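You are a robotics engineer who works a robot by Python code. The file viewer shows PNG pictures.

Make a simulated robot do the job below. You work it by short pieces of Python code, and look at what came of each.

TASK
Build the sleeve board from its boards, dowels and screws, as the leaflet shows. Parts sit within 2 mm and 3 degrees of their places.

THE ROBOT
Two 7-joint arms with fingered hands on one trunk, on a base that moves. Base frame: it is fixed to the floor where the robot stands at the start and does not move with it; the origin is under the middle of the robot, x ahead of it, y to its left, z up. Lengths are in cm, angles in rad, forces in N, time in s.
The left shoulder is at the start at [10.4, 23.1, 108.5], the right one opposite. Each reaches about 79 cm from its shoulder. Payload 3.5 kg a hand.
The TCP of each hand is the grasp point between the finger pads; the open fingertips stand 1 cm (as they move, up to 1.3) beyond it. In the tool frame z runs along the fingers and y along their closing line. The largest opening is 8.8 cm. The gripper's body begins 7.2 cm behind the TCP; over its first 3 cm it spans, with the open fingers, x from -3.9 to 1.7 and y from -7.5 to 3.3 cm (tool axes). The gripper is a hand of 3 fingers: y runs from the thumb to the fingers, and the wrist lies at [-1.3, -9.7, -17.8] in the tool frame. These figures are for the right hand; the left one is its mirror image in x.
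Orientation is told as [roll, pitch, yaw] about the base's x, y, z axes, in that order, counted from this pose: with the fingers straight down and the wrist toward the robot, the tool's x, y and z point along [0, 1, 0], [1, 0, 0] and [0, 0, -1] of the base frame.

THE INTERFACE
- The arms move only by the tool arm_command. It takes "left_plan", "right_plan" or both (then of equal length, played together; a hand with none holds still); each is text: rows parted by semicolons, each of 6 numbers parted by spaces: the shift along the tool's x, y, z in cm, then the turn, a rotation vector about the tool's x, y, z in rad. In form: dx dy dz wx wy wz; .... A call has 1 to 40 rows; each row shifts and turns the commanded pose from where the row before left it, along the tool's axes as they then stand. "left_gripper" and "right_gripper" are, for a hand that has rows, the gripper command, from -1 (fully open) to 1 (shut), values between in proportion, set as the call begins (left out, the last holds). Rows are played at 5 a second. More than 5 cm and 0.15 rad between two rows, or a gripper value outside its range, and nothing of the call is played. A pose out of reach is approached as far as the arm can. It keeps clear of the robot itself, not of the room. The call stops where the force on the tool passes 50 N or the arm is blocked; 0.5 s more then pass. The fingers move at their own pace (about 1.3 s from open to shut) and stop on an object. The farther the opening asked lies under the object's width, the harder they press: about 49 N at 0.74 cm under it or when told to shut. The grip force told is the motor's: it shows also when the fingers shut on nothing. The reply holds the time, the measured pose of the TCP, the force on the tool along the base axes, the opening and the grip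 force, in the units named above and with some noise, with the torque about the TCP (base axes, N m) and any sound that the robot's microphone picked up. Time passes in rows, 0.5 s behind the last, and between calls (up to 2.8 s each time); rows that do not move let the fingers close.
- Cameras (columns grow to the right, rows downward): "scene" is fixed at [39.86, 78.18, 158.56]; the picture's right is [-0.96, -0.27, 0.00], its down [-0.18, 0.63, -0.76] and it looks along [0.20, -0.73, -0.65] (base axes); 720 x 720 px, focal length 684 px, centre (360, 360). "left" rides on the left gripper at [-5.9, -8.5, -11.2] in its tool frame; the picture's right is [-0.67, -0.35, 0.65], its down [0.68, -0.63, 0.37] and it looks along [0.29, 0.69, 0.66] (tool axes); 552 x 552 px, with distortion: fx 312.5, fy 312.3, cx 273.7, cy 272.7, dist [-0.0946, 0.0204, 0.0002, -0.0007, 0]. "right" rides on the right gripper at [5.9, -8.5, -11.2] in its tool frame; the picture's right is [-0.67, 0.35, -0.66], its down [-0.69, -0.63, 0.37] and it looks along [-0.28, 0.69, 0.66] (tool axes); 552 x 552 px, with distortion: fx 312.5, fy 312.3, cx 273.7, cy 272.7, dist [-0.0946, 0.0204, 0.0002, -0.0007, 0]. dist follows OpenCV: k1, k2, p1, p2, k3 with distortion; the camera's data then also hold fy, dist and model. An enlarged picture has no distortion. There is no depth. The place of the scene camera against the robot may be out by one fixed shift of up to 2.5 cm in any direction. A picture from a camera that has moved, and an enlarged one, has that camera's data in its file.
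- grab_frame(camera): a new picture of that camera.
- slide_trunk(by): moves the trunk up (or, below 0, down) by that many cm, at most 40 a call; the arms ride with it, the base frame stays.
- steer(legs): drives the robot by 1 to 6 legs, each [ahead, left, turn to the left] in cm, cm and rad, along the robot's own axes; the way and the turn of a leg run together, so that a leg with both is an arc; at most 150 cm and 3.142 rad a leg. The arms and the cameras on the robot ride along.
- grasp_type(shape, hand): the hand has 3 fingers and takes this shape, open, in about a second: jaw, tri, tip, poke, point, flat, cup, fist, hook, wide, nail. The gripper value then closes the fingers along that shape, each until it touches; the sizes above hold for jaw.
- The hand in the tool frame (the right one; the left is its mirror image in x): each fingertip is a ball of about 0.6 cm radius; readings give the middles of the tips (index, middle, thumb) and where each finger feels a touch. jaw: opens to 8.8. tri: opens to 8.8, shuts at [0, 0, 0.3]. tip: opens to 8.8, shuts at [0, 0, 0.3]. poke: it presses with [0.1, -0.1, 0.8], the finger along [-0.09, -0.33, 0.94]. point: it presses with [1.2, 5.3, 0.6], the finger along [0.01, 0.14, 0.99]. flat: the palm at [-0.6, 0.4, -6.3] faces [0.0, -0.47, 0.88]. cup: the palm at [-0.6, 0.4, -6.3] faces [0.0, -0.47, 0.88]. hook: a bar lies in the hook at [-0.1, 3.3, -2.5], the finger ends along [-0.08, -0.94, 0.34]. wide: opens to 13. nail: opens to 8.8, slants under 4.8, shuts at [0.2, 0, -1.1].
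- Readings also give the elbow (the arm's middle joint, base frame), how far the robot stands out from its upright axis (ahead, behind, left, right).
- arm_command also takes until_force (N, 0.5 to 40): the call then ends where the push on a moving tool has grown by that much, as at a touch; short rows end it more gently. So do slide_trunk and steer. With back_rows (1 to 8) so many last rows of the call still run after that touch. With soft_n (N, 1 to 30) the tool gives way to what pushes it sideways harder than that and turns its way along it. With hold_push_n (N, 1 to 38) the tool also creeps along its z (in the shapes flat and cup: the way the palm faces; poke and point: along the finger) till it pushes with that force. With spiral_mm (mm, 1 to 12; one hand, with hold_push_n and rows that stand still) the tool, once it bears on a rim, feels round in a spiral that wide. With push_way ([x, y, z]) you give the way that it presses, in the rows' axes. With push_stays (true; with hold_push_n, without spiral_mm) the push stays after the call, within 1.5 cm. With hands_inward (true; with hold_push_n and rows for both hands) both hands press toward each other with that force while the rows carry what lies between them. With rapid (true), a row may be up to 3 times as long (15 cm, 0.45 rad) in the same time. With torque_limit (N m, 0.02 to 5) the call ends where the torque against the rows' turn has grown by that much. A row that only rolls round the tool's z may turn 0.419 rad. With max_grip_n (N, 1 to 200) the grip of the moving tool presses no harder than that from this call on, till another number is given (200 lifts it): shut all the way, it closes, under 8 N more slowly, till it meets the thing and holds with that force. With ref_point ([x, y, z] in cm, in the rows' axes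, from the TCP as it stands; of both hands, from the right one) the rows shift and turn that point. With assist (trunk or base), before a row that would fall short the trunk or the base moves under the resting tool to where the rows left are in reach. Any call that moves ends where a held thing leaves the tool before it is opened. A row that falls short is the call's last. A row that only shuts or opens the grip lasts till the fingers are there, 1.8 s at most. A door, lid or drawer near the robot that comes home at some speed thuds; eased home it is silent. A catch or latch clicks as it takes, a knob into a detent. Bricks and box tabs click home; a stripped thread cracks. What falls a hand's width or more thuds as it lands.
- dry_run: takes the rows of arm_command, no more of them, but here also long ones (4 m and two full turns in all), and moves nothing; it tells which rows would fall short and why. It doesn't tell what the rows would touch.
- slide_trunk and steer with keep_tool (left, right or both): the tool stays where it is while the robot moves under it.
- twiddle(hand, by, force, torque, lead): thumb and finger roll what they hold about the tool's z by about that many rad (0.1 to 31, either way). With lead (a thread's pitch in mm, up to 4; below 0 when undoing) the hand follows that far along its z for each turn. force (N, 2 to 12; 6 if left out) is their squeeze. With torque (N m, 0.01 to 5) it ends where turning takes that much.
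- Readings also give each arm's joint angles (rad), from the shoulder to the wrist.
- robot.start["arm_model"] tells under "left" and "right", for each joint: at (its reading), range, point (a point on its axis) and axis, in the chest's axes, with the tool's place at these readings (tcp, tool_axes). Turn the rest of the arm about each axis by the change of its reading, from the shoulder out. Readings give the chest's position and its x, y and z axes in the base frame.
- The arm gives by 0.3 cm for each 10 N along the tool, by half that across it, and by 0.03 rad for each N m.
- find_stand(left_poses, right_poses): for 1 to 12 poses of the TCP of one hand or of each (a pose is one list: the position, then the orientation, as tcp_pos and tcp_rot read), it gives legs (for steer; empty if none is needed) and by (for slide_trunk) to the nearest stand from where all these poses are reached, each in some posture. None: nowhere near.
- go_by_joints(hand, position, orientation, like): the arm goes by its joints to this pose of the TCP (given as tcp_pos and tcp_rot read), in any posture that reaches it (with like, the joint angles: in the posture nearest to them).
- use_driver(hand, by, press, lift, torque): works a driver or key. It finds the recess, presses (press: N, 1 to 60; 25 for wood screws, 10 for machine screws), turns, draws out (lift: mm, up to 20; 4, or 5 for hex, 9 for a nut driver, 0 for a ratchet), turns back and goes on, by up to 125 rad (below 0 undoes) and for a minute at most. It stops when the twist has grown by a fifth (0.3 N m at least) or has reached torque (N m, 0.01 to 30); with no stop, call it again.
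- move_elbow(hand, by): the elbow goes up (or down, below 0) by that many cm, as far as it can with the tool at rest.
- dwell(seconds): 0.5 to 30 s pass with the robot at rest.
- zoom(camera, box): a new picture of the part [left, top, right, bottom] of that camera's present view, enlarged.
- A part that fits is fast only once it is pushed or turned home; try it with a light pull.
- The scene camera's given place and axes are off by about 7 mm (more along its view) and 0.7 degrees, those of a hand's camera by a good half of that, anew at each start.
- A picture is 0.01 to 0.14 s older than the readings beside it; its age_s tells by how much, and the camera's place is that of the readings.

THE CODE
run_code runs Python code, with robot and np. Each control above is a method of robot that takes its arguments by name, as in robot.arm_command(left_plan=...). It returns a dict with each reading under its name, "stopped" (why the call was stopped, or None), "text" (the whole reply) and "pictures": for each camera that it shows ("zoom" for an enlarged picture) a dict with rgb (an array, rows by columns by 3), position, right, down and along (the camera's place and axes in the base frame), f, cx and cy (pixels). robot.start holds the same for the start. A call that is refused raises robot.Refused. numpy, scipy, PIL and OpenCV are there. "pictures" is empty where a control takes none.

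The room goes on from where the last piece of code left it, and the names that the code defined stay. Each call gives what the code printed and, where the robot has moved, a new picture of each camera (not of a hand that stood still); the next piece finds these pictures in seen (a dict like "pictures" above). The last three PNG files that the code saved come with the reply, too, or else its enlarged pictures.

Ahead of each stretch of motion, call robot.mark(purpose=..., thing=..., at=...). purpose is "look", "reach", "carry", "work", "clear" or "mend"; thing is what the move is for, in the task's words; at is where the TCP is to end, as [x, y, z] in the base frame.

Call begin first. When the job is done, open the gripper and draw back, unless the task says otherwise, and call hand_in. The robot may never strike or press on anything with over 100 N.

Request:
begin()

```text
The code runs in /workdir/runs/start0.
clock: 0.0
left_tcp_pos: [45.51, 13.2, 113.79]
left_tcp_rot: [0.0, 0.001, 0.0]
left_contact_force: [-0.4, -0.4, -0.1]
left_ft_torque: [0.01, 0.01, 0.01]
left_grip_width: 8.73
left_gripper_force: 0.1
left_shape: jaw
left_fingertips: [[-0.47, 4.87, 0.18], [0.87, 4.95, 0.28], [-0.03, -4.99, 0.09]]
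left_joint angles: [2.244, 1.258, -1.155, 2.058, 2.323, -2.044, 2.007]
left_elbow: [28.9, 41.05, 123.81]
right_tcp_pos: [42.41, -19.79, 118.25]
right_tcp_rot: [0.002, 0.002, 0.0]
right_contact_force: [0.7, 0.0, 0.2]
right_ft_torque: [-0.01, -0.01, -0.01]
right_grip_width: 8.73
right_gripper_force: 0.0
right_shape: jaw
right_fingertips: [[0.5, 4.91, 0.26], [-0.81, 4.96, 0.33], [-0.07, -4.95, 0.16]]
right_joint angles: [2.328, 1.477, -1.124, 2.056, -2.096, 2.133, -2.735]
right_elbow: [23.7, -45.65, 123.62]
trunk travel left (down, up): [-15.0, 30.5]
robot x, y, heading: [0.19, -0.13, -0.002]
stands out: [51.9, 23.4, 47.6, 51.9]
chest position: [4.7, 0.05, 106.63]
chest axes: [[0.9695, 0.0001, -0.2452], [0.0, 1.0, 0.0002], [0.2452, -0.0002, 0.9695]]
at 0 s; pictures: scene, right, left
```

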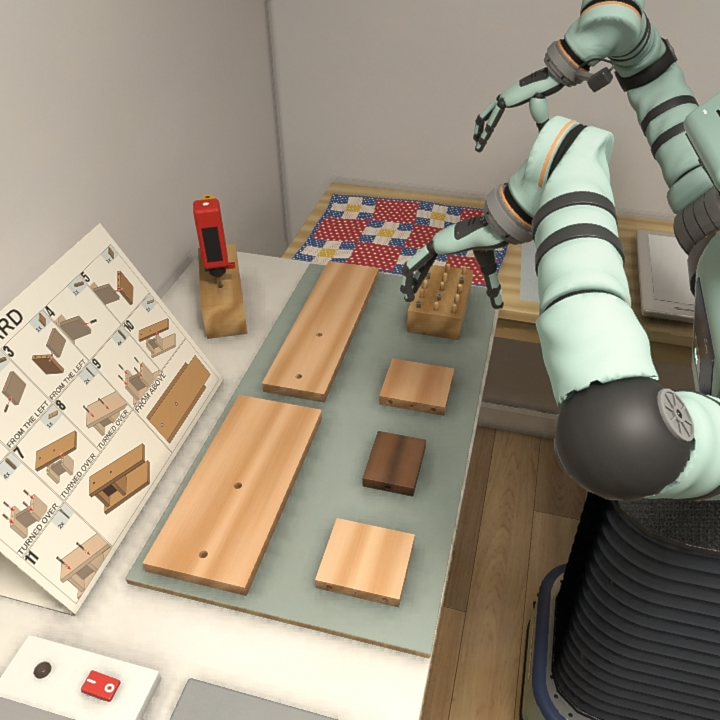

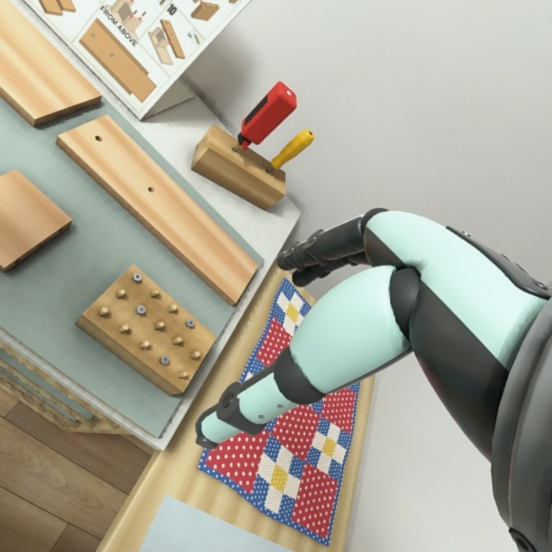

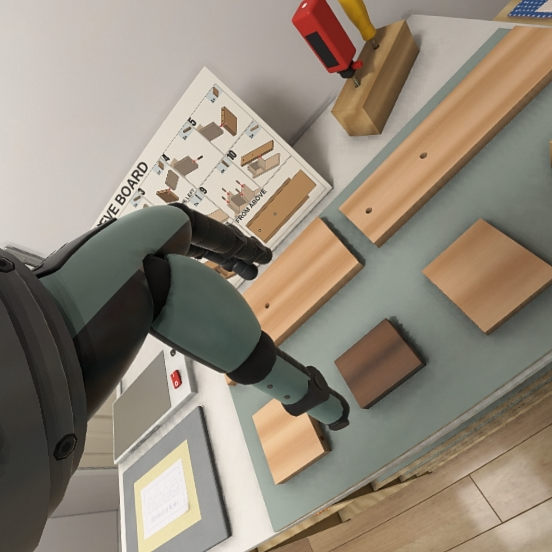

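```python
import pickle, json
from PIL import Image
print(robot.start.keys())
for k,v in robot.start['pictures'].items():
    print(k, {a:(b if a!='rgb' else b.shape) for a,b in v.items()})
print(robot.start['arm_model'])
z=robot.zoom(camera='scene',box=[0,220,240,460])
Image.fromarray(z['pictures']['zoom']['rgb']).save('a.png')
z=robot.zoom(camera='scene',box=[0,390,240,630])
Image.fromarray(z['pictures']['zoom']['rgb']).save('b.png')
z=robot.zoom(camera='left',box=[90,50,340,300])
Image.fromarray(z['pictures']['zoom']['rgb']).save('c.png')
print({a:(b if a!='rgb' else b.shape) for a,b in z['pictures']['zoom'].items()})
```

```text
dict_keys(['stopped', 'text', 'clock', 'left_tcp_pos', 'left_tcp_rot', 'left_contact_force', 'left_ft_torque', 'left_grip_width', 'left_gripper_force', 'left_shape', 'left_fingertips', 'left_joint angles', 'left_elbow', 'right_tcp_pos', 'right_tcp_rot', 'right_contact_force', 'right_ft_torque', 'right_grip_width', 'right_gripper_force', 'right_shape', 'right_fingertips', 'right_joint angles', 'right_elbow', 'trunk travel left (down, up)', 'robot x, y, heading', 'stands out', 'chest position', 'chest axes', 'pictures', 'arm_model'])
scene {'position': array([ 39.86,  78.18, 158.56]), 'right': array([-0.963 , -0.2696,  0.    ]), 'down': array([-0.1758,  0.6279, -0.7581]), 'along': array([ 0.2044, -0.7301, -0.6521]), 'f': 683.5, 'cx': 360.0, 'cy': 360.0, 'age_s': 0.081, 'rgb': (720, 720, 3)}
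right {'position': array([ 33.81, -14.07, 129.57]), 'right': array([ 0.3488, -0.6701,  0.6553]), 'down': array([-0.631 , -0.6848, -0.3644]), 'along': array([ 0.693 , -0.2864, -0.6616]), 'f': 312.5, 'cx': 273.7, 'cy': 272.7, 'fy': 312.3, 'dist': array([-0.0946,  0.0204,  0.0002, -0.0007,  0.    ]), 'model': 'radial', 'age_s': 0.038, 'rgb': (552, 552, 3)}
left {'position': array([ 36.97,   7.21, 125.07]), 'right': array([-0.3474, -0.6705, -0.6555]), 'down': array([-0.6321,  0.6838, -0.3645]), 'along': array([ 0.6926,  0.2877, -0.6614]), 'f': 312.5, 'cx': 273.7, 'cy': 272.7, 'fy': 312.3, 'dist': array([-0.0946,  0.0204,  0.0002, -0.0007,  0.    ]), 'model': 'radial', 'age_s': 0.036, 'rgb': (552, 552, 3)}
{'left': {'at': [2.24467, 1.25821, -1.15558, 2.05827, 2.32373, -2.04308, 2.00661], 'range': [[-1.15192, 2.96706], [-0.40143, 2.56563], [-2.56563, 2.56563], [0.03491, 2.51327], [-2.86234, 2.86234], [-2.86234, 2.86234], [-3.00197, 3.00197]], 'point': [[3.61, 17.33, 0.05], [5.15, 23.11, 3.14], [9.2, 29.21, 8.44], [19.58, 41.34, 22.5], [21.93, 33.24, 27.08], [23.54, 14.49, 31.94], [27.84, 14.49, 28.5]], 'axis': [[0.001, -0.9554, -0.2953], [-0.6267, -0.2307, 0.7444], [-0.4473, -0.6757, -0.586], [0.8309, -0.0714, -0.5519], [-0.083, 0.9648, -0.2498], [-0.8812, 0.3647, -0.3009], [-0.7809, 0.0003, 0.6247]], 'slides': [False, False, False, False, False, False, False], 'tcp': [37.33, 13.21, 17.11], 'tool_axes': [[-0.0006, 1.0, -0.0012], [0.9689, 0.0009, 0.2477], [0.2477, -0.001, -0.9688]]}, 'right': {'at': [2.32879, 1.4762, -1.12382, 2.05513, -2.09666, 2.13244, -2.73511], 'range': [[-1.15192, 2.96706], [-0.40143, 2.56563], [-2.56563, 2.56563], [0.03491, 2.51327], [-2.86234, 2.86234], [-2.86234, 2.86234], [-3.00197, 3.00197]], 'point': [[3.61, -17.28, 0.06], [5.04, -23.02, 3.27], [7.55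, -30.28, 8.03], [14.27, -45.51, 21.28], [16.68, -38.54, 27.41], [19.41, -21.06, 35.47], [23.71, -21.06, 32.03]], 'axis': [[-0.0011, -0.9553, 0.2957], [0.6898, -0.2148, -0.6914], [0.2773, -0.8037, 0.5264], [-0.9111, -0.0461, 0.4096], [0.1407, 0.8992, 0.4142], [0.1763, 0.7956, -0.5796], [0.7803, 0.0001, -0.6254]], 'slides': [False, False, False, False, False, False, False], 'tcp': [33.19, -19.79, 20.62], 'tool_axes': [[0.0002, 1.0, 0.0004], [0.9691, -0.0003, 0.2468], [0.2468, 0.0004, -0.9691]]}}
{'position': array([ 36.97,   7.21, 125.07]), 'right': array([-0.3474, -0.6705, -0.6555]), 'down': array([-0.6321,  0.6838, -0.3645]), 'along': array([ 0.6926,  0.2877, -0.6614]), 'f': 642.0, 'cx': 407.3, 'cy': 494.1, 'age_s': 0.036, 'rgb': (552, 552, 3)}
at 0 s; pictures: a.png, b.png, c.png
```

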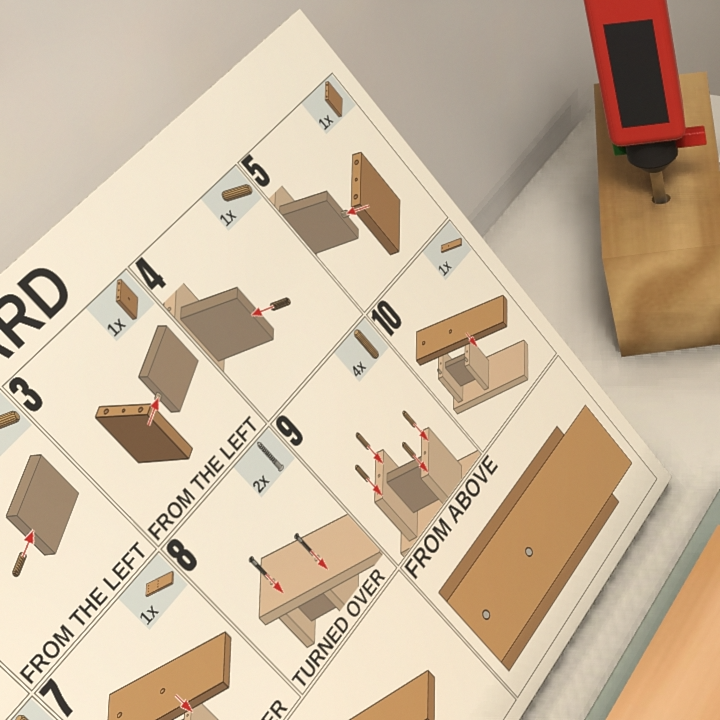

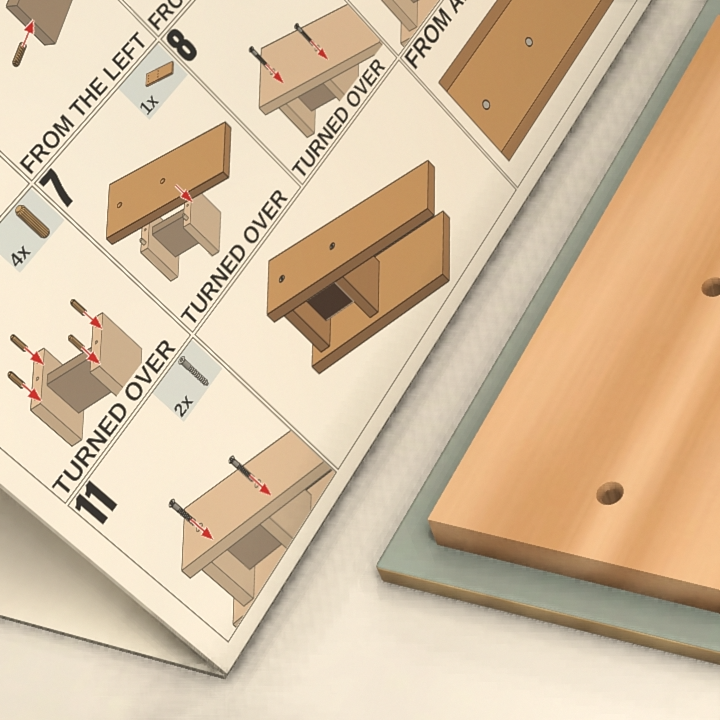

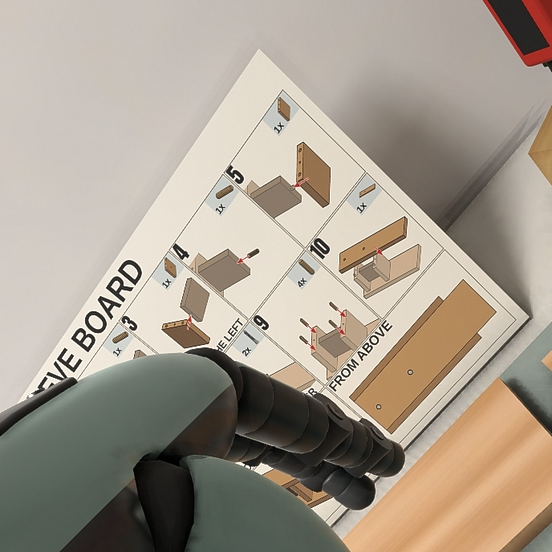

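```python
lib = r'''
import numpy as np, cv2
from PIL import Image, ImageDraw
from scipy.spatial.transform import Rotation as Rot
np.set_printoptions(precision=3, suppress=True, linewidth=150)
def ray(c,u,v):
    if 'dist' in c and c['dist'] is not None:
        K=np.array([[c['f'],0,c['cx']],[0,c.get('fy',c['f']),c['cy']],[0,0,1.]])
        p=cv2.undistortPoints(np.array([[[u,v]]],float),K,np.array(c['dist'],float))[0,0]
    else:
        p=[(u-c['cx'])/c['f'],(v-c['cy'])/c['f']]
    d=np.array(c['along'])+p[0]*np.array(c['right'])+p[1]*np.array(c['down'])
    return np.array(c['position'],float), d/np.linalg.norm(d)
def onz(c,u,v,z):
    o,d=ray(c,u,v); return o+d*(z-o[2])/d[2]
def onplane(c,u,v,p,n):
    o,d=ray(c,u,v); return o+d*np.dot(np.array(p)-o,n)/np.dot(d,n)
def proj(c,P):
    P=np.asarray(P,float); q=P-np.array(c['position'])
    zz=q@np.array(c['along'])
    x=q@np.array(c['right'])/zz; y=q@np.array(c['down'])/zz
    if 'dist' in c and c['dist'] is not None:
        k1,k2,p1,p2,k3=c['dist']; r2=x*x+y*y; k=1+k1*r2+k2*r2*r2+k3*r2**3
        x,y=x*k+2*p1*x*y+p2*(r2+2*x*x), y*k+p1*(r2+2*y*y)+2*p2*x*y
    return np.stack([x*c['f']+c['cx'], y*c.get('fy',c['f'])+c['cy']],-1)
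def tri(*obs):
    A=np.zeros((3,3));b=np.zeros(3);rs=[]
    for c,u,v in obs:
        o,d=ray(c,u,v);M=np.eye(3)-np.outer(d,d);A+=M;b+=M@o;rs.append((o,M))
    p=np.linalg.solve(A,b)
    return p,[round(float(np.linalg.norm(M@(p-o))),3) for o,M in rs]
def save(a,n): Image.fromarray(a if isinstance(a,np.ndarray) else a['rgb']).save(n)
def ortho(c,o,ex,ey,w,h,ppc):
    U,V=np.meshgrid(np.arange(int(w*ppc))/ppc,np.arange(int(h*ppc))/ppc)
    P=np.array(o,float)+U[...,None]*np.array(ex,float)+V[...,None]*np.array(ey,float)
    uv=proj(c,P).astype(np.float32)
    return cv2.remap(c['rgb'],uv[...,0],uv[...,1],cv2.INTER_CUBIC)
'''
open('lib.py','w').write(lib); exec(lib)
def Z(cam,box,name=None):
    c=robot.zoom(camera=cam,box=[int(round(b)) for b in box])['pictures']['zoom']
    if name: save(c,name)
    return c
S0=robot.start['pictures']['scene'];L0=robot.start['pictures']['left'];R0=robot.start['pictures']['right']
# leaflet corners
print(tri((S0,100,223),(L0,205,66)), tri((S0,224,380),(L0,333,188),(R0,140,120)))
print(tri((S0,299,376),(L0,368,210),(R0,98,138)), tri((S0,319,335),(L0,423,155),(R0,151,189)))
a=tri((S0,100,223),(L0,205,66))[0]; b=tri((S0,224,380),(L0,333,188))[0]
c=onz(S0,76,614,b[2]); print(a,b,c)
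ex=(b-c)/np.linalg.norm(b-c); ey=(b-a); ey-=ex*(ey@ex); H=np.linalg.norm(ey); ey/=H; W=np.linalg.norm(b-c)
o=a-ex*W; ppc=40
acc=np.zeros((int(H*ppc),int(W*ppc),3),np.uint8)
for y in range(220,620,100):
    for x in (0,110):
        zc=Z('scene',[x,y,x+120,y+120])
        im=ortho(zc,o,ex,ey,W,H,ppc)
        z1=dict(zc); z1['rgb']=np.full_like(zc['rgb'],255)
        m=ortho(z1,o,ex,ey,W,H,ppc)[...,0]>254
        m=cv2.erode(m.astype(np.uint8),np.ones((5,5)))>0
        acc[m]=im[m]
save(acc,'leaf.png');print(acc.shape)
```

```text
(array([ 97.858,   5.91 , 111.422]), [0.714, 0.714]) (array([82.686,  6.168, 85.507]), [0.57, 0.62, 0.415])
(array([70.07 ,  5.126, 88.232]), [0.331, 0.597, 0.349]) (array([70.442, -5.834, 87.923]), [0.422, 0.644, 0.325])
[ 97.858   5.91  111.422] [83.067  5.736 84.851] [82.42  47.812 84.851]
(1216, 1683, 3)
at 0 s; pictures: leaf.png
```

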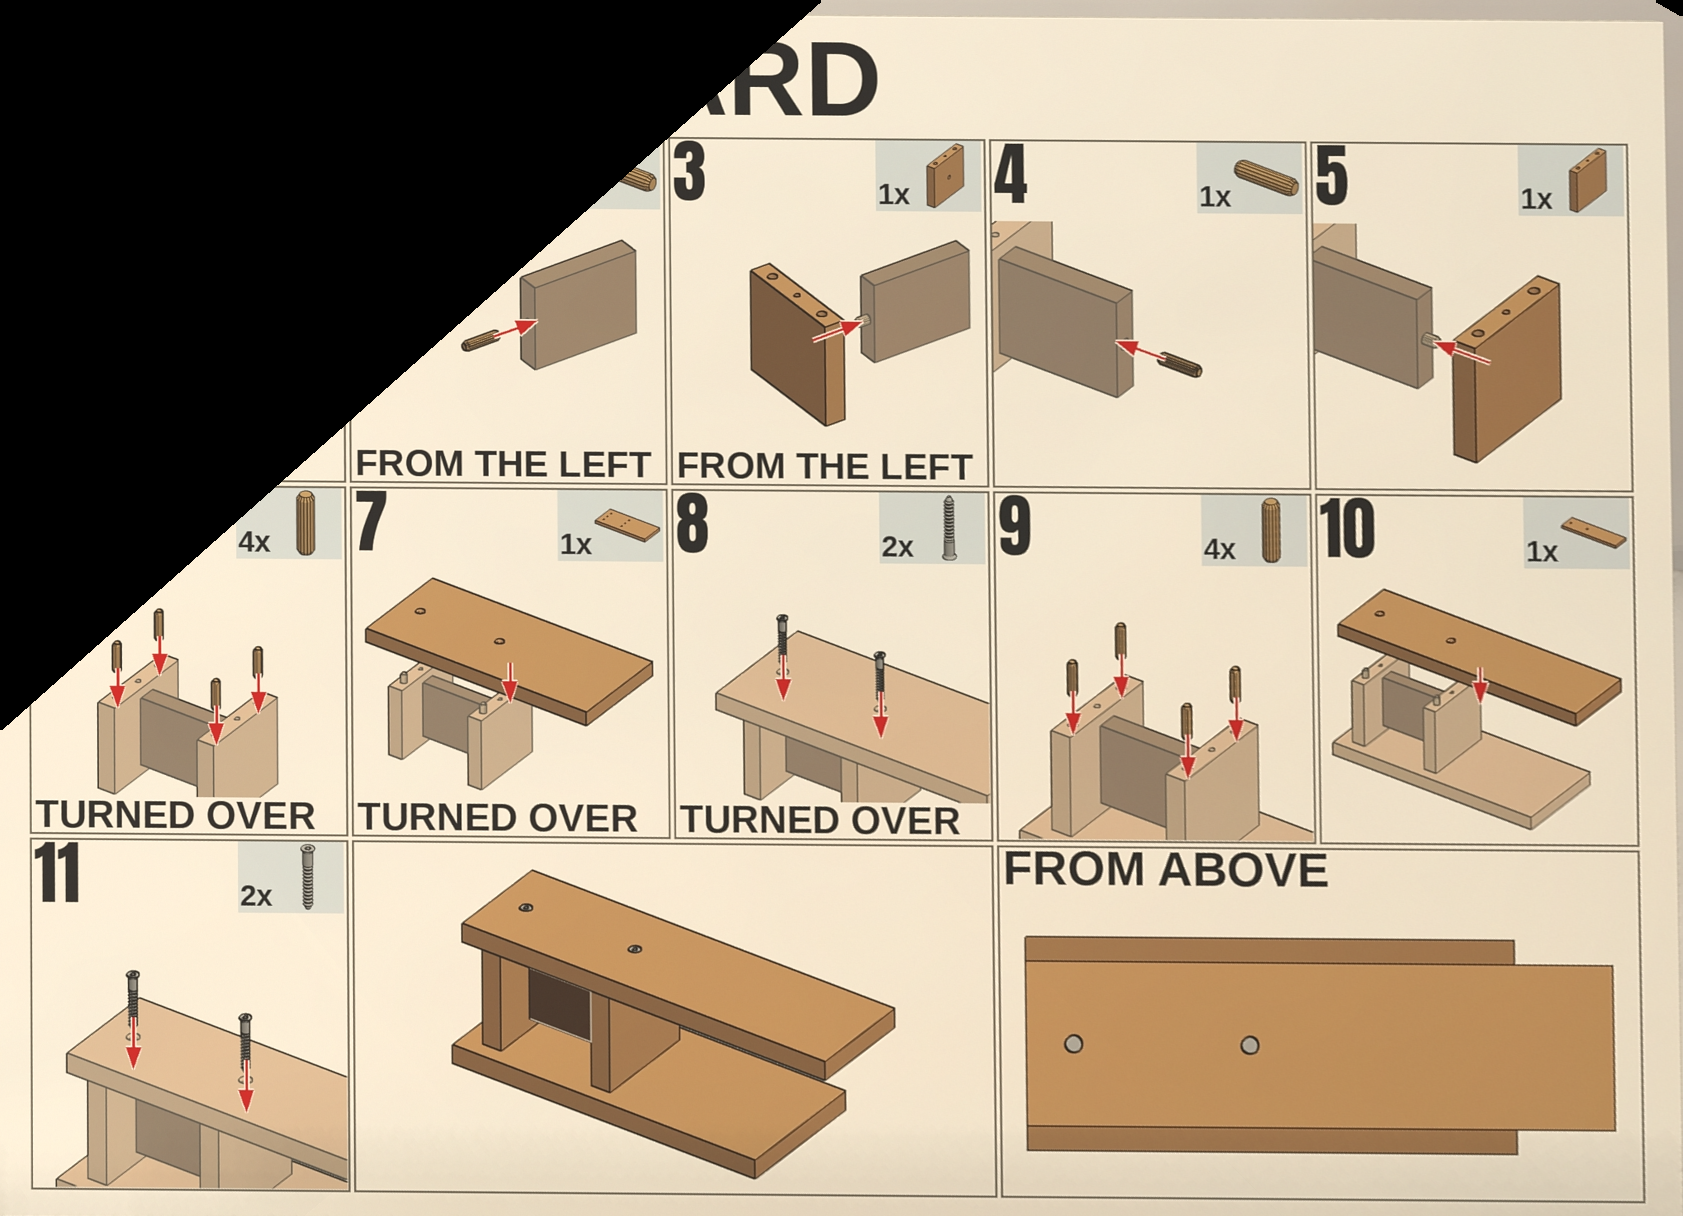

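```python
Sa=Z('scene',[300,500,430,630],'a.png');Sb=Z('scene',[340,350,490,500],'b.png');Sc=Z('scene',[380,235,500,355],'c.png')
```

```text
at 0 s; pictures: a.png, b.png, c.png
```

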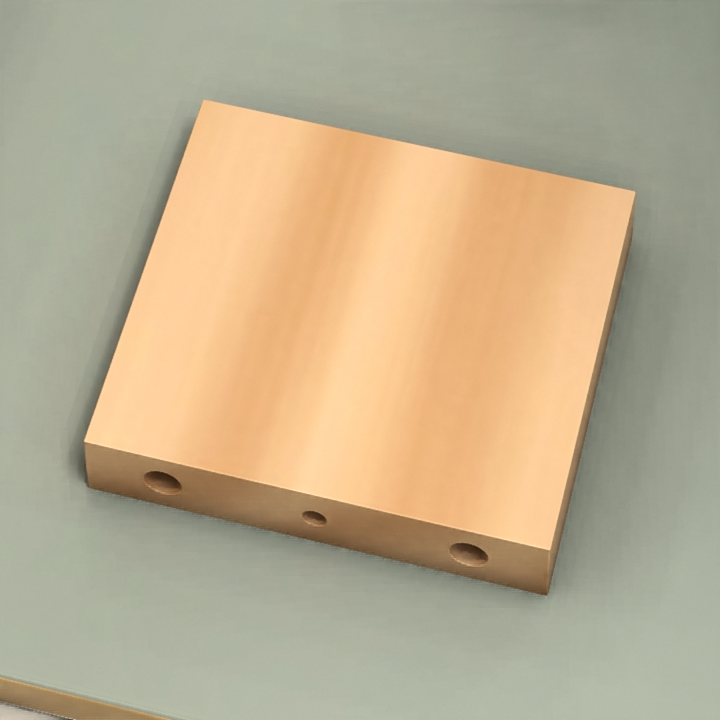

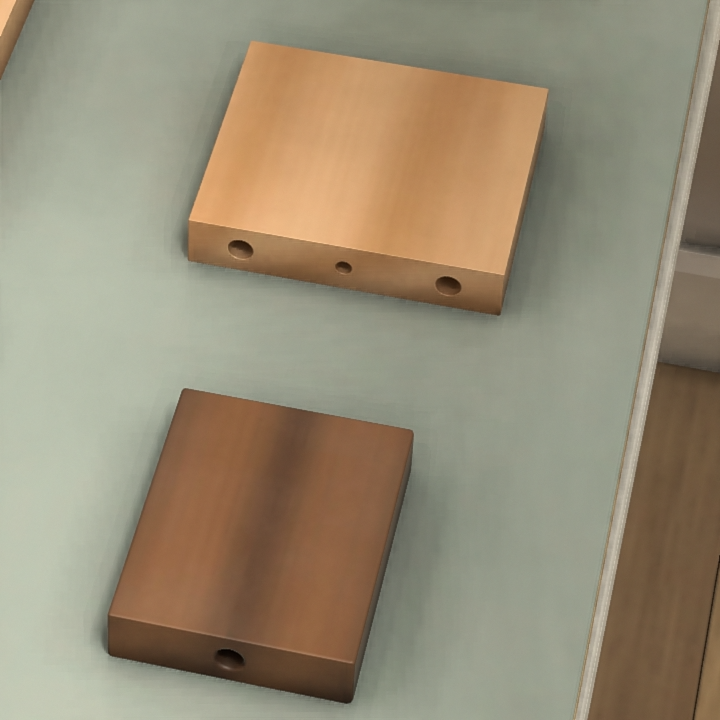

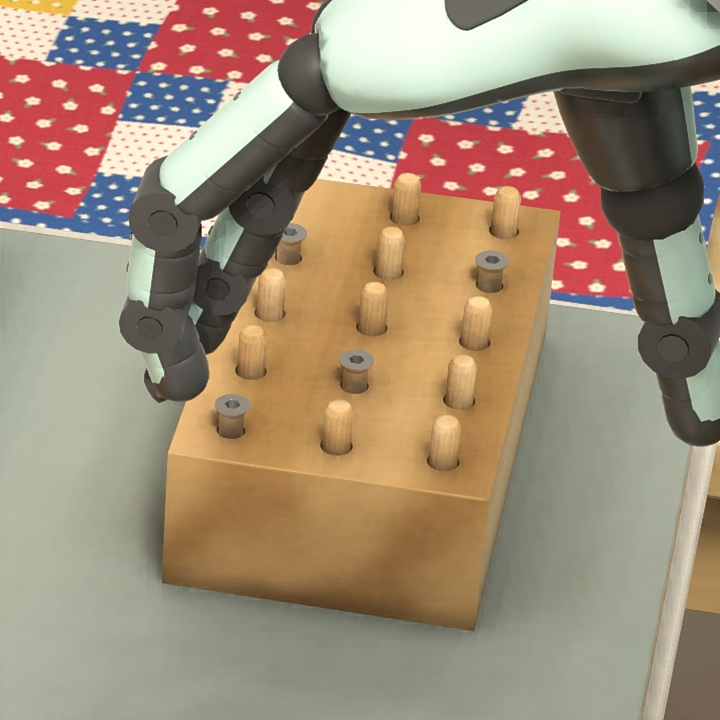

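```python
Ra=Z('right',[65,250,225,410],'a.png');Rb=Z('right',[170,65,330,225],'b.png');Sd=Z('scene',[145,190,295,340],'c.png')
```

```text
at 0 s; pictures: a.png, b.png, c.png
```

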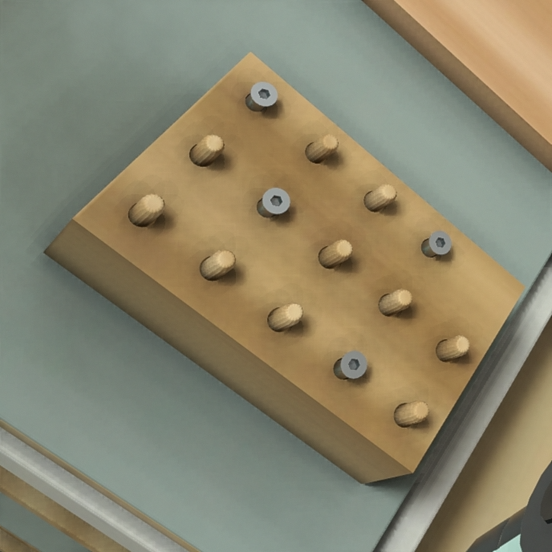

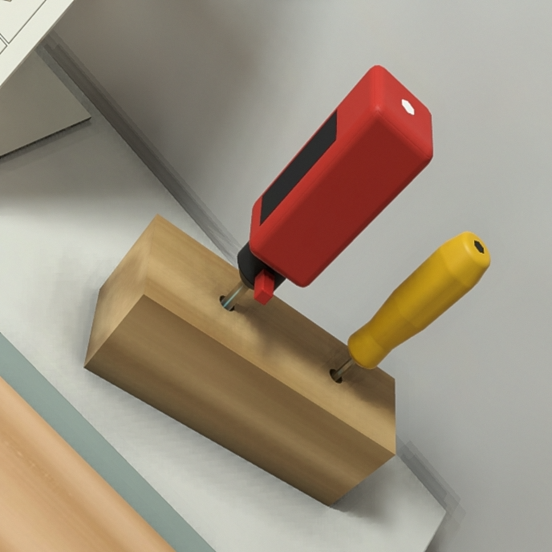

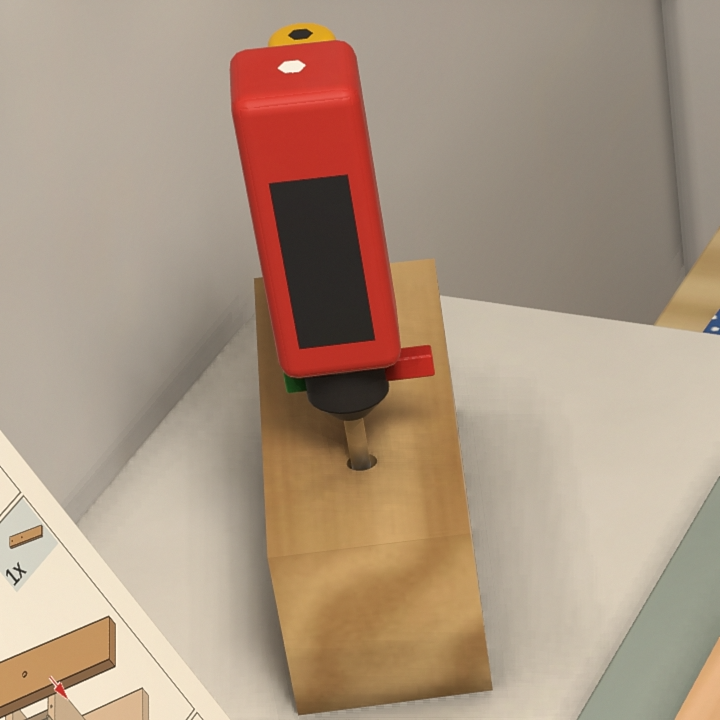

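```python
La=Z('left',[280,0,430,150],'a.png');Lb=Z('left',[240,290,440,490],'b.png');Lc=Z('left',[402,200,552,350],'c.png')
```

```text
at 0 s; pictures: a.png, b.png, c.png
```

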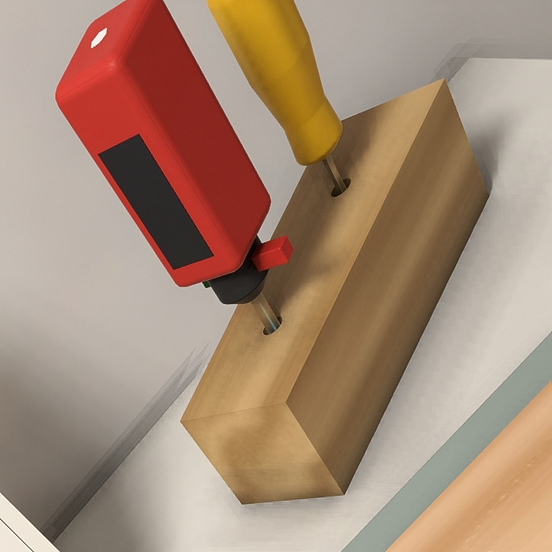

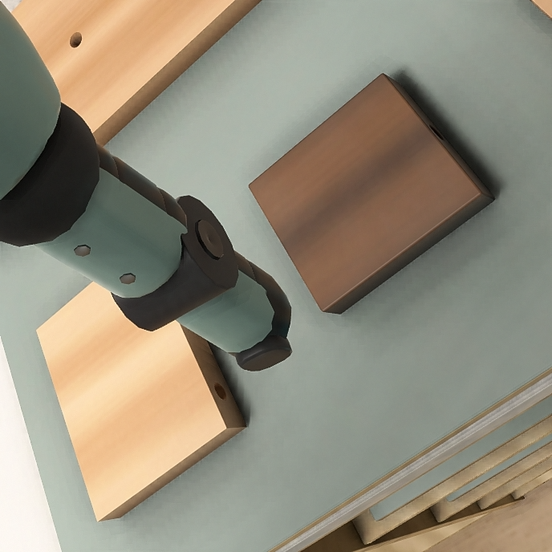

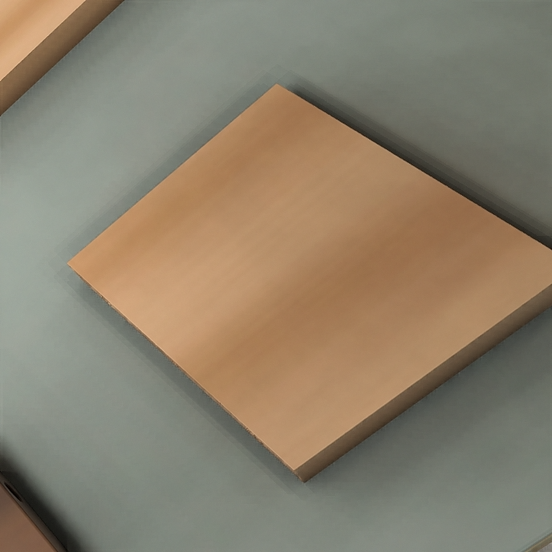

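```python
Se=Z('scene',[120,380,340,600],'a.png');Sf=Z('scene',[240,250,400,410],'b.png');Rc=Z('right',[0,70,280,350],'c.png')
```

```text
at 0 s; pictures: a.png, b.png, c.png
```

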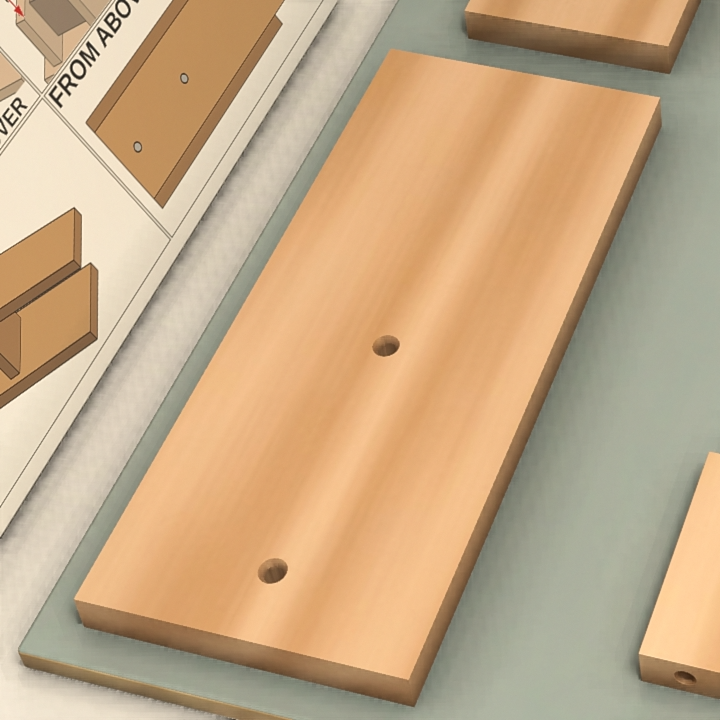

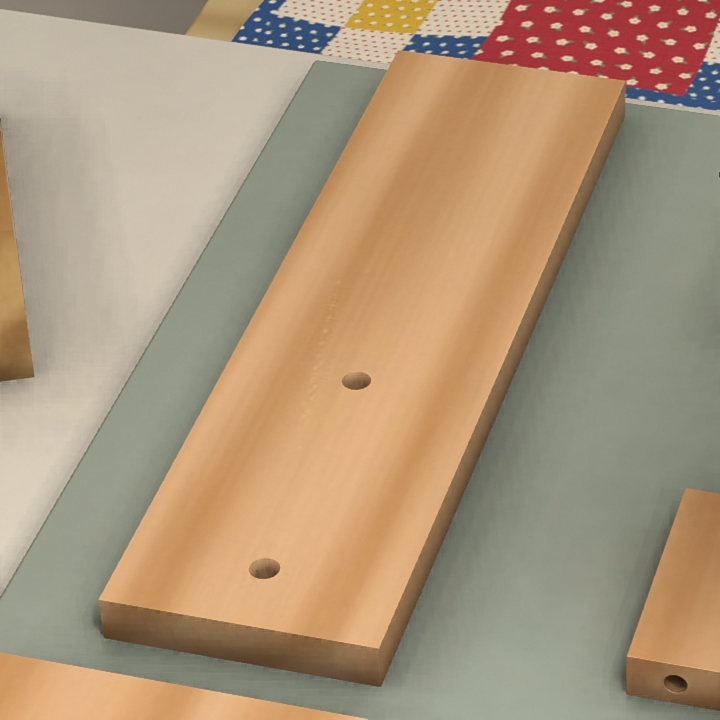

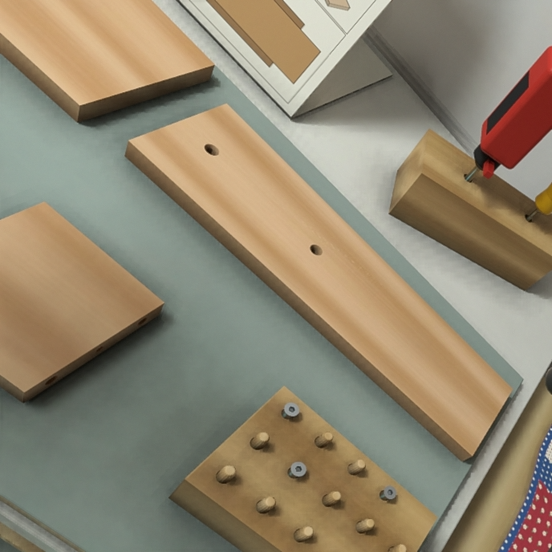

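```python
Ld=Z('left',[312,10,552,250],'a.png');Le=Z('left',[200,200,400,400],'b.png');Rd=Z('right',[0,0,160,160],'c.png')
```

```text
at 0 s; pictures: a.png, b.png, c.png
```

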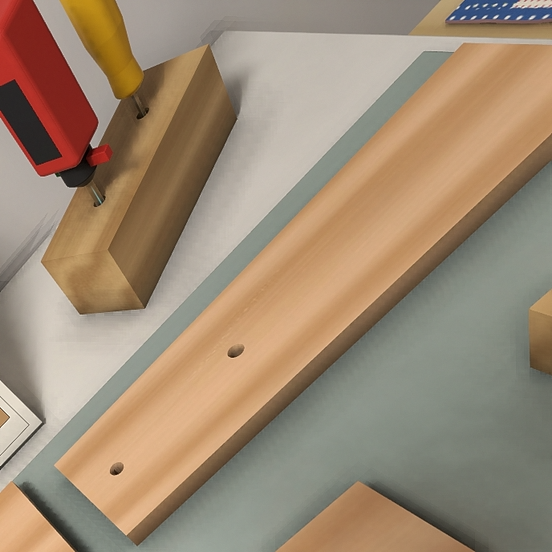

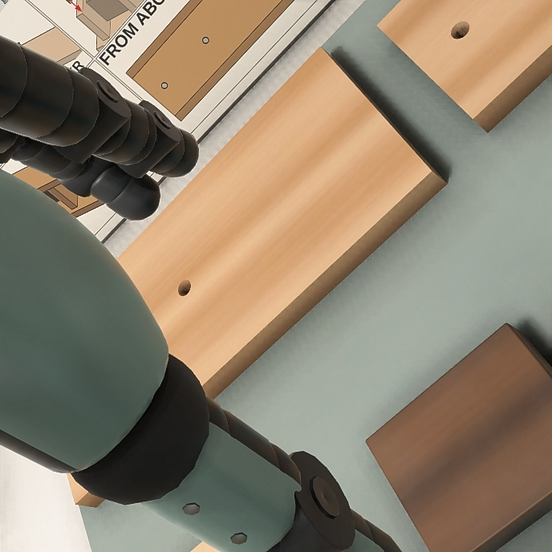

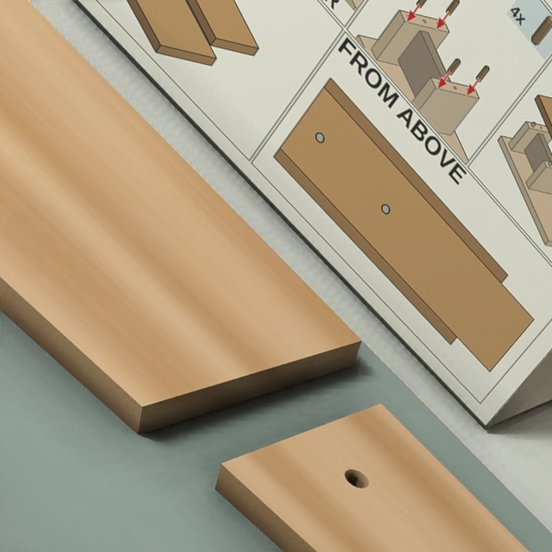

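```python
from scipy.optimize import least_squares
def corr(c,d):
    # d: pos shift(3, base), rotvec(3, base)
    R=Rot.from_rotvec(d[3:]).as_matrix(); c=dict(c)
    A=np.stack([c['right'],c['down'],c['along']],1); u,s,vt=np.linalg.svd(A); A=R@(u@vt)
    c['position']=np.array(c['position'])+d[:3]; c['right'],c['down'],c['along']=A.T
    return c
OB=[]
def add(cam,c,name,lst):
    for l in lst: OB.append((cam,c,name,l[:3],l[3:]))
add(0,Sa,'P1',[(1,-1,1,204,100),(-1,-1,1,635,191),(-1,1,1,550,549),(1,1,1,84,441),(1,1,0,88,487),(-1,1,0,547,595)])
add(1,Lb,'P1',[(1,1,1,37,330),(-1,1,1,100,520),(-1,-1,1,228,427),(-1,-1,0,246,427)])
add(0,Sb,'P2',[(1,-1,1,252,41),(-1,-1,1,548,89),(-1,1,1,504,275),(1,1,1,189,220),(1,1,0,188,260),(-1,1,0,500,315)])
add(1,Lc,'P2',[(1,-1,1,278,84),(1,1,1,68,264),(-1,1,1,297,472),(-1,1,0,304,483)])
add(2,Rc,'P2',[(1,1,1,44,202),(1,-1,1,164,303),(-1,-1,1,24,390)])
add(0,Sb,'W',[(1,-1,1,183,387),(-1,-1,1,415,430),(-1,1,1,354,662),(1,1,1,108,614),(1,1,0,108,656),(-1,1,0,352,704)])
add(1,Lb,'W',[(1,-1,1,385,72),(-1,1,1,325,312),(1,1,1,248,186)])
add(0,Se,'B',[(1,-1,1,391,49),(-1,-1,1,660,98),(-1,1,1,409,680),(1,1,1,75,599),(1,1,0,80,627),(-1,1,0,414,707)])
add(1,Le,'B',[(1,-1,1,323,47),(-1,-1,1,434,172),(-1,-1,0,448,182)])
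add(2,Rd,'B',[(1,-1,1,361,342),(-1,-1,1,142,406),(-1,-1,0,140,433)])
add(0,Sf,'T',[(1,-1,1,398,52),(-1,-1,1,626,81),(-1,1,1,379,648),(1,1,1,99,600),(1,1,0,104,637),(-1,1,0,381,686)])
add(2,Rc,'T',[(1,1,1,227,103),(-1,1,1,129,140),(-1,1,0,125,154),(-1,-1,1,473,453),(1,-1,1,515,385)])
add(1,Ld,'T',[(1,1,1,54,466),(-1,1,1,127,535),(-1,1,0,138,545),(1,-1,1,463,44)])
add(0,Sc,'K',[(1,1,1,168,454),(-1,1,1,490,500),(-1,-1,1,560,211),(1,1,0,162,582),(-1,1,0,475,630)])
add(2,Ra,'K',[(1,1,1,251,52),(-1,1,1,75,217),(-1,1,0,44,252),(-1,-1,1,414,473),(1,-1,1,524,287),(-1,-1,0,366,484)])
add(0,Sd,'D',[(1,1,1,268,556),(-1,1,1,469,535),(1,1,0,299,714),(-1,1,0,492,689),(-1,-1,1,435,259),(1,-1,1,254,279)])
add(1,La,'D',[(1,1,1,181,421),(-1,1,1,286,402),(-1,1,0,344,495),(1,1,0,243,504),(-1,-1,1,443,79),(-1,-1,0,490,196)])
add(2,Rb,'D',[(1,1,1,158,214),(-1,1,1,144,294),(-1,1,0,84,367),(-1,-1,1,396,454),(1,-1,1,395,379),(-1,-1,0,335,505)])
names=['P1','P2','W','B','T','K','D']
init={'P1':[52,33,0,10,9,1.8],'P2':[52,3,0,10,9,1.8],'W':[52,18,0,7,9,2],'B':[68,26,0,13,30,1.8],'T':[70,-10,0,10,36,1.8],'K':[52,-16,0,10,16,5],'D':[85,-12,0,6,16,6]}
def bx(b,s,z0):
    c,sn=np.cos(b[2]),np.sin(b[2]); x,y=s[0]*b[3]/2,s[1]*b[4]/2
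    return np.array([b[0]+c*x-sn*y,b[1]+sn*x+c*y,z0+s[2]*b[5]])
def res(p):
    d=p[:18].reshape(3,6); B=dict(zip(names,p[20:].reshape(-1,6))); r=[]
    for cam,c,n,s,uv in OB:
        r+=list(proj(corr(c,d[cam]),bx(B[n],s,p[19] if n=='D' else p[18]))-uv)
    r+=list(d[0,:3]/1.5)+list(d[0,3:]/0.008)
    for k in (1,2): r+=list(d[k,:3]/0.25)+list(d[k,3:]/0.005)
    return np.array(r)
p0=np.r_[np.zeros(18),86,85,np.concatenate([init[n] for n in names])]
s=least_squares(res,p0,loss='soft_l1');p=s.x
print(p[:18].reshape(3,6),p[18:20]);BOX=dict(zip(names,p[20:].reshape(-1,6)))
for n in names: print(n,BOX[n])
r=res(p)[:2*len(OB)];print(np.sqrt(np.mean(r**2)),np.abs(r).max())
DC=p[:18].reshape(3,6); zt=p[18]
for n,c,pts in [('B',Se,[(386,345),(272,571)]),('T',Sf,[(356,380),(264,568)])]:
    for q in pts: print(n,onz(corr(c,DC[0]),*q,zt+BOX[n][5]))
for n,c,pts in [('P1',Sa,[(162,483),(314,518),(468,555)]),('P2',Sb,[(240,250),(343,267),(448,286)]),('W',Sb,[(229,659)])]:
    b=BOX[n]
    for q in pts: print(n,onplane(corr(c,DC[0]),*q,bx(b,(0,1,0),zt),[-np.sin(b[2]),np.cos(b[2]),0])-bx(b,(0,1,0),zt))
for a,b in zip([(232,405),(356,359),(491,260),(290,232)],[(264,94),(276,201),(354,365),(440,243)]):
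    print('screw',tri((corr(Sc,DC[0]),*a),(corr(Ra,DC[2]),*b)))
for a,b in zip([(339,407),(446,422),(253,332),(462,361),(272,274),(374,288),(478,303),(391,233),(408,179),(508,192)],[(213,145),(152,205),(328,143),(224,260),(386,193),(342,249),(292,313),(402,298),(459,345),(418,411)]):
    print('dowel',tri((corr(Sc,DC[0]),*a),(corr(Ra,DC[2]),*b)))
print('drv',tri((corr(Sd,DC[0]),291,66),(corr(Rb,DC[2]),408,107),(corr(La,DC[1]),98,38)),tri((corr(Sd,DC[0]),362,462),(corr(Rb,DC[2]),227,303),(corr(La,DC[1]),272,325)))
print('man',tri((corr(Sd,DC[0]),300,34),(corr(Rb,DC[2]),479,246)),tri((corr(Rb,DC[2]),336,376),(corr(La,DC[1]),341,187)))
```

```text
[[-0.702  0.112  0.356 -0.006 -0.009 -0.011]
 [-0.26   0.035  0.346  0.002  0.006  0.001]
 [ 0.324 -0.038 -0.402  0.     0.004 -0.001]] [87.246 86.096]
P1 [50.981 33.129  0.006  9.862  8.884  1.738]
P2 [51.167  1.363  0.006  9.873  8.919  1.722]
W [51.071 17.241  0.006  6.885  8.88   1.724]
B [69.855 25.774  0.007 12.854 29.774  1.691]
T [ 69.288 -10.243   0.01    9.899  35.693   1.758]
K [ 51.309 -20.059   0.007   8.921  14.915   4.483]
D [ 89.923 -13.518   0.466   6.887  18.821   6.884]
0.9514974266819382 5.903465487376309
B [69.888 27.003 88.937]
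B [69.815 37.777 88.937]
T [69.274 -6.023 89.004]
T [69.164  4.725 89.004]
P1 [3.282 0.02  0.823]
P1 [0.009 0.    0.844]
P1 [-3.252 -0.02   0.806]
P2 [3.295 0.018 0.837]
P2 [0.03  0.    0.882]
P2 [-3.258 -0.018  0.856]
W [0.02  0.    0.856]
screw (array([ 54.241, -14.061,  92.593]), [0.029, 0.029])
screw (array([ 51.274, -17.06 ,  92.628]), [0.046, 0.046])
screw (array([ 48.351, -23.053,  92.595]), [0.047, 0.047])
screw (array([ 54.277, -22.996,  92.63 ]), [0.047, 0.047])
dowel (array([ 51.24 , -14.095,  93.014]), [0.063, 0.063])
dowel (array([ 48.266, -14.102,  93.034]), [0.071, 0.071])
dowel (array([ 54.217, -17.018,  93.048]), [0.071, 0.071])
dowel (array([ 48.288, -17.065,  93.062]), [0.07, 0.07])
dowel (array([ 54.217, -19.965,  93.08 ]), [0.099, 0.099])
dowel (array([ 51.273, -19.988,  93.095]), [0.08, 0.08])
dowel (array([ 48.292, -20.031,  93.066]), [0.07, 0.07])
dowel (array([ 51.28 , -22.941,  93.094]), [0.08, 0.08])
dowel (array([ 51.263, -25.872,  93.137]), [0.09, 0.09])
dowel (array([ 48.293, -25.908,  93.142]), [0.085, 0.085])
drv (array([ 88.254,  -9.808, 108.48 ]), [0.016, 0.06, 0.073]) (array([88.017, -9.725, 93.031]), [0.021, 0.042, 0.061])
man (array([ 91.833, -17.269, 105.492]), [0.014, 0.014]) (array([ 91.791, -17.279,  93.022]), [0.037, 0.037])
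at 0 s; pictures: none, as the robot has not moved
```

```python
lib2=r'''
R0T=np.array([[0,1,0],[1,0,0],[0,0,-1.]]).T
def Rm(rpy): return Rot.from_euler('xyz',rpy).as_matrix()@R0T
def rpy(R): return Rot.from_matrix(R@R0T.T).as_euler('xyz')
def Rv(v): return Rot.from_rotvec(np.array(v,float)).as_matrix()
def Rx(a): return Rv([np.radians(a),0,0])
def Ry(a): return Rv([0,np.radians(a),0])
def Rz(a): return Rv([0,0,np.radians(a)])
def Rzy(z,y):
    z=np.array(z,float);z/=np.linalg.norm(z);y=np.array(y,float);y-=z*(y@z);y/=np.linalg.norm(y)
    return np.stack([np.cross(y,z),y,z],1)
def logR(R): return Rot.from_matrix(R).as_rotvec()
AM=robot.start['arm_model']
def chest(r): return np.array(r['chest position']),np.array(r['chest axes']).T
def fk(h,q,ch):
    m=AM[h];R=np.eye(3);t=np.zeros(3);pts=[];axs=[]
    for i in range(7):
        a=np.array(m['axis'][i]);a=a/np.linalg.norm(a);p=np.array(m['point'][i])
        pts.append(R@p+t);axs.append(R@a)
        Q=Rv(a*(q[i]-m['at'][i])); t=t+R@(p-Q@p); R=R@Q
    c,C=ch
    return C@(R@np.array(m['tcp'])+t)+c, C@R@np.array(m['tool_axes']).T, np.array(pts)@C.T+c, np.array(axs)@C.T
def ik(h,p,R,q0,ch,it=60):
    q=np.array(q0,float);rg=np.array(AM[h]['range'])
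    for k in range(it):
        P,Q,pts,axs=fk(h,q,ch);e=np.r_[(p-P)/30,logR(R@Q.T)]
        if np.linalg.norm(e)<2e-4: break
        J=np.r_[np.cross(axs,P-pts).T/30,axs.T]
        w=np.ones(7)
        for _ in range(2):
            Jw=J*w; dq=w*(Jw.T@np.linalg.solve(Jw@Jw.T+1e-3*np.eye(6),e))
            w=np.where(((q<=rg[:,0]+.031)&(dq<0))|((q>=rg[:,1]-.031)&(dq>0)),0,w)
        dq*=min(1,0.3/max(1e-9,np.abs(dq).max()))
        q=np.clip(q+dq,rg[:,0]+.03,rg[:,1]-.03)
    return q,np.linalg.norm(e),pts
def longrows(p,R,wps):
    rows=[]
    for P,Q in wps:
        P=np.array(P,float); rows.append(np.r_[R.T@(P-p),logR(R.T@Q)]); p,R=P,Q
    return rows
def fmt(rows): return '; '.join(' '.join('%.4f'%x for x in r) for r in rows)
'''
open('lib2.py','w').write(lib2); exec(lib2)
st=robot.start; ch=chest(st)
for h in ('left','right'):
    P,Q,pts,axs=fk(h,st[h+'_joint angles'],ch); print(P,rpy(Q)); print(pts); print((pts-P)@Q)
def pose(h,r=None):
    r=r or st; return np.array(r[h+'_tcp_pos']),Rm(r[h+'_tcp_rot'])
def dry(h,wps):
    try:
        r=robot.dry_run(**{h+'_plan':fmt(longrows(*pose(h),wps))}); return r['text']
    except robot.Refused as e: return 'REFUSED '+str(e)
print(dry('right',[([88.3,-9.8,115],Rz(27)@R0T),([88.3,-9.8,105],Rz(27)@R0T)]))
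print(robot.find_stand(right_poses=[[88.3,-9.8,115,0,0,0.47],[88.3,-9.8,105,0,0,0.47]]))
print(dry('left',[([51,17,95],R0T),([51,17,88],R0T),([51,17,100],R0T),([48,17,92],Rzy([1,0,0],[0,-1,0]))]))
print(dry('left',[([51,17,95],R0T),([51,17,88],R0T),([51,17,100],R0T),([48,17,92],Rzy([1,0,0],[0,1,0]))]))
c=corr(S0,DC[0])
for n,uv,z in [('mat nl',(431,654),zt),('mat fl',(127,578),zt),('mat nr',(497,309),zt),('mat fr',(310,264),zt),('table edge',(419,718),zt-1.1),('table edge',(478,410),zt-1.1),('base',(525,640),25)]: print(n,onz(c,*uv,z))
```

```text
[ 45.111  13.272 114.072] [-0.    -0.003  0.001]
[[  8.212  17.38  105.797]
 [ 10.463  23.16  108.415]
 [ 15.692  29.259 112.559]
 [ 29.21   41.386 123.641]
 [ 32.612  33.287 127.505]
 [ 35.365  14.537 131.825]
 [ 38.693  14.541 127.438]]
[[  4.162 -36.923   8.151]
 [  9.938 -34.655   5.538]
 [ 16.027 -29.403   1.409]
 [ 28.131 -15.831  -9.634]
 [ 20.025 -12.428 -13.483]
 [  1.27   -9.687 -17.785]
 [  1.271  -6.373 -13.387]]
[ 41.913 -19.766 118.429] [ 0.     0.    -0.001]
[[  8.215 -17.23  105.8  ]
 [ 10.389 -22.97  108.559]
 [ 13.985 -30.236 112.552]
 [ 23.742 -45.48  123.736]
 [ 27.589 -38.511 129.084]
 [ 32.224 -21.031 136.222]
 [ 35.542 -21.033 131.826]]
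[[  2.501 -33.702  12.634]
 [ -3.237 -31.522   9.872]
 [-10.498 -27.92    5.875]
 [-25.729 -18.149  -5.317]
 [-18.754 -14.309 -10.663]
 [ -1.268  -9.689 -17.794]
 [ -1.268  -6.371 -13.398]]
right hand would fall short: row 1, 2 (row 1: joint 7 at its end (1 is at the shoulder); short by 26.5 cm and 0.279 rad; no clear posture reaches the last pose from here; it does with the base 20.0 cm ahead and 0.0 to the left; with assist the robot looks for a place from which the rows are in reach)
right fingertips at the last pose, as now bent (base frame): [[92.2, -7.2, 105.0], [93.0, -8.4, 104.9], [83.6, -12.1, 105.1]]
{'stopped': None, 'text': 'legs: [[15.0, -7.5, 0.0], [0.0, 0.0, 1.571]]\nby: 10.0', 'legs': [[15.0, -7.5, 0.0], [0.0, 0.0, 1.571]], 'by': 10.0, 'pictures': {}}
left hand would fall short: row 4 (row 4: joint 4 at its end (1 is at the shoulder); short by 4.9 cm and 1.204 rad; another posture of the arm reaches the last pose; with assist the robot looks for a place from which the rows are in reach)
left fingertips at the last pose, as now bent (base frame): [[48.0, 12.1, 91.7], [48.1, 12.0, 93.1], [47.9, 22.0, 92.2]]
left hand would fall short: row 4 (row 4: joint 4 at its end (1 is at the shoulder); short by 5.5 cm and 1.344 rad; another posture of the arm reaches the last pose; with assist the robot looks for a place from which the rows are in reach)
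left fingertips at the last pose, as now bent (base frame): [[48.0, 21.9, 92.7], [48.1, 22.0, 91.3], [47.9, 12.0, 92.2]]
mat nl [41.493 41.966 87.246]
mat fl [77.889 42.057 87.246]
mat nr [ 41.64  -23.056  87.246]
mat fr [ 78.491 -28.913  87.246]
table edge [41.49  48.312 86.146]
table edge [41.57   2.184 86.146]
base [25.528  2.624 25.   ]
at 0 s; pictures: scene
```

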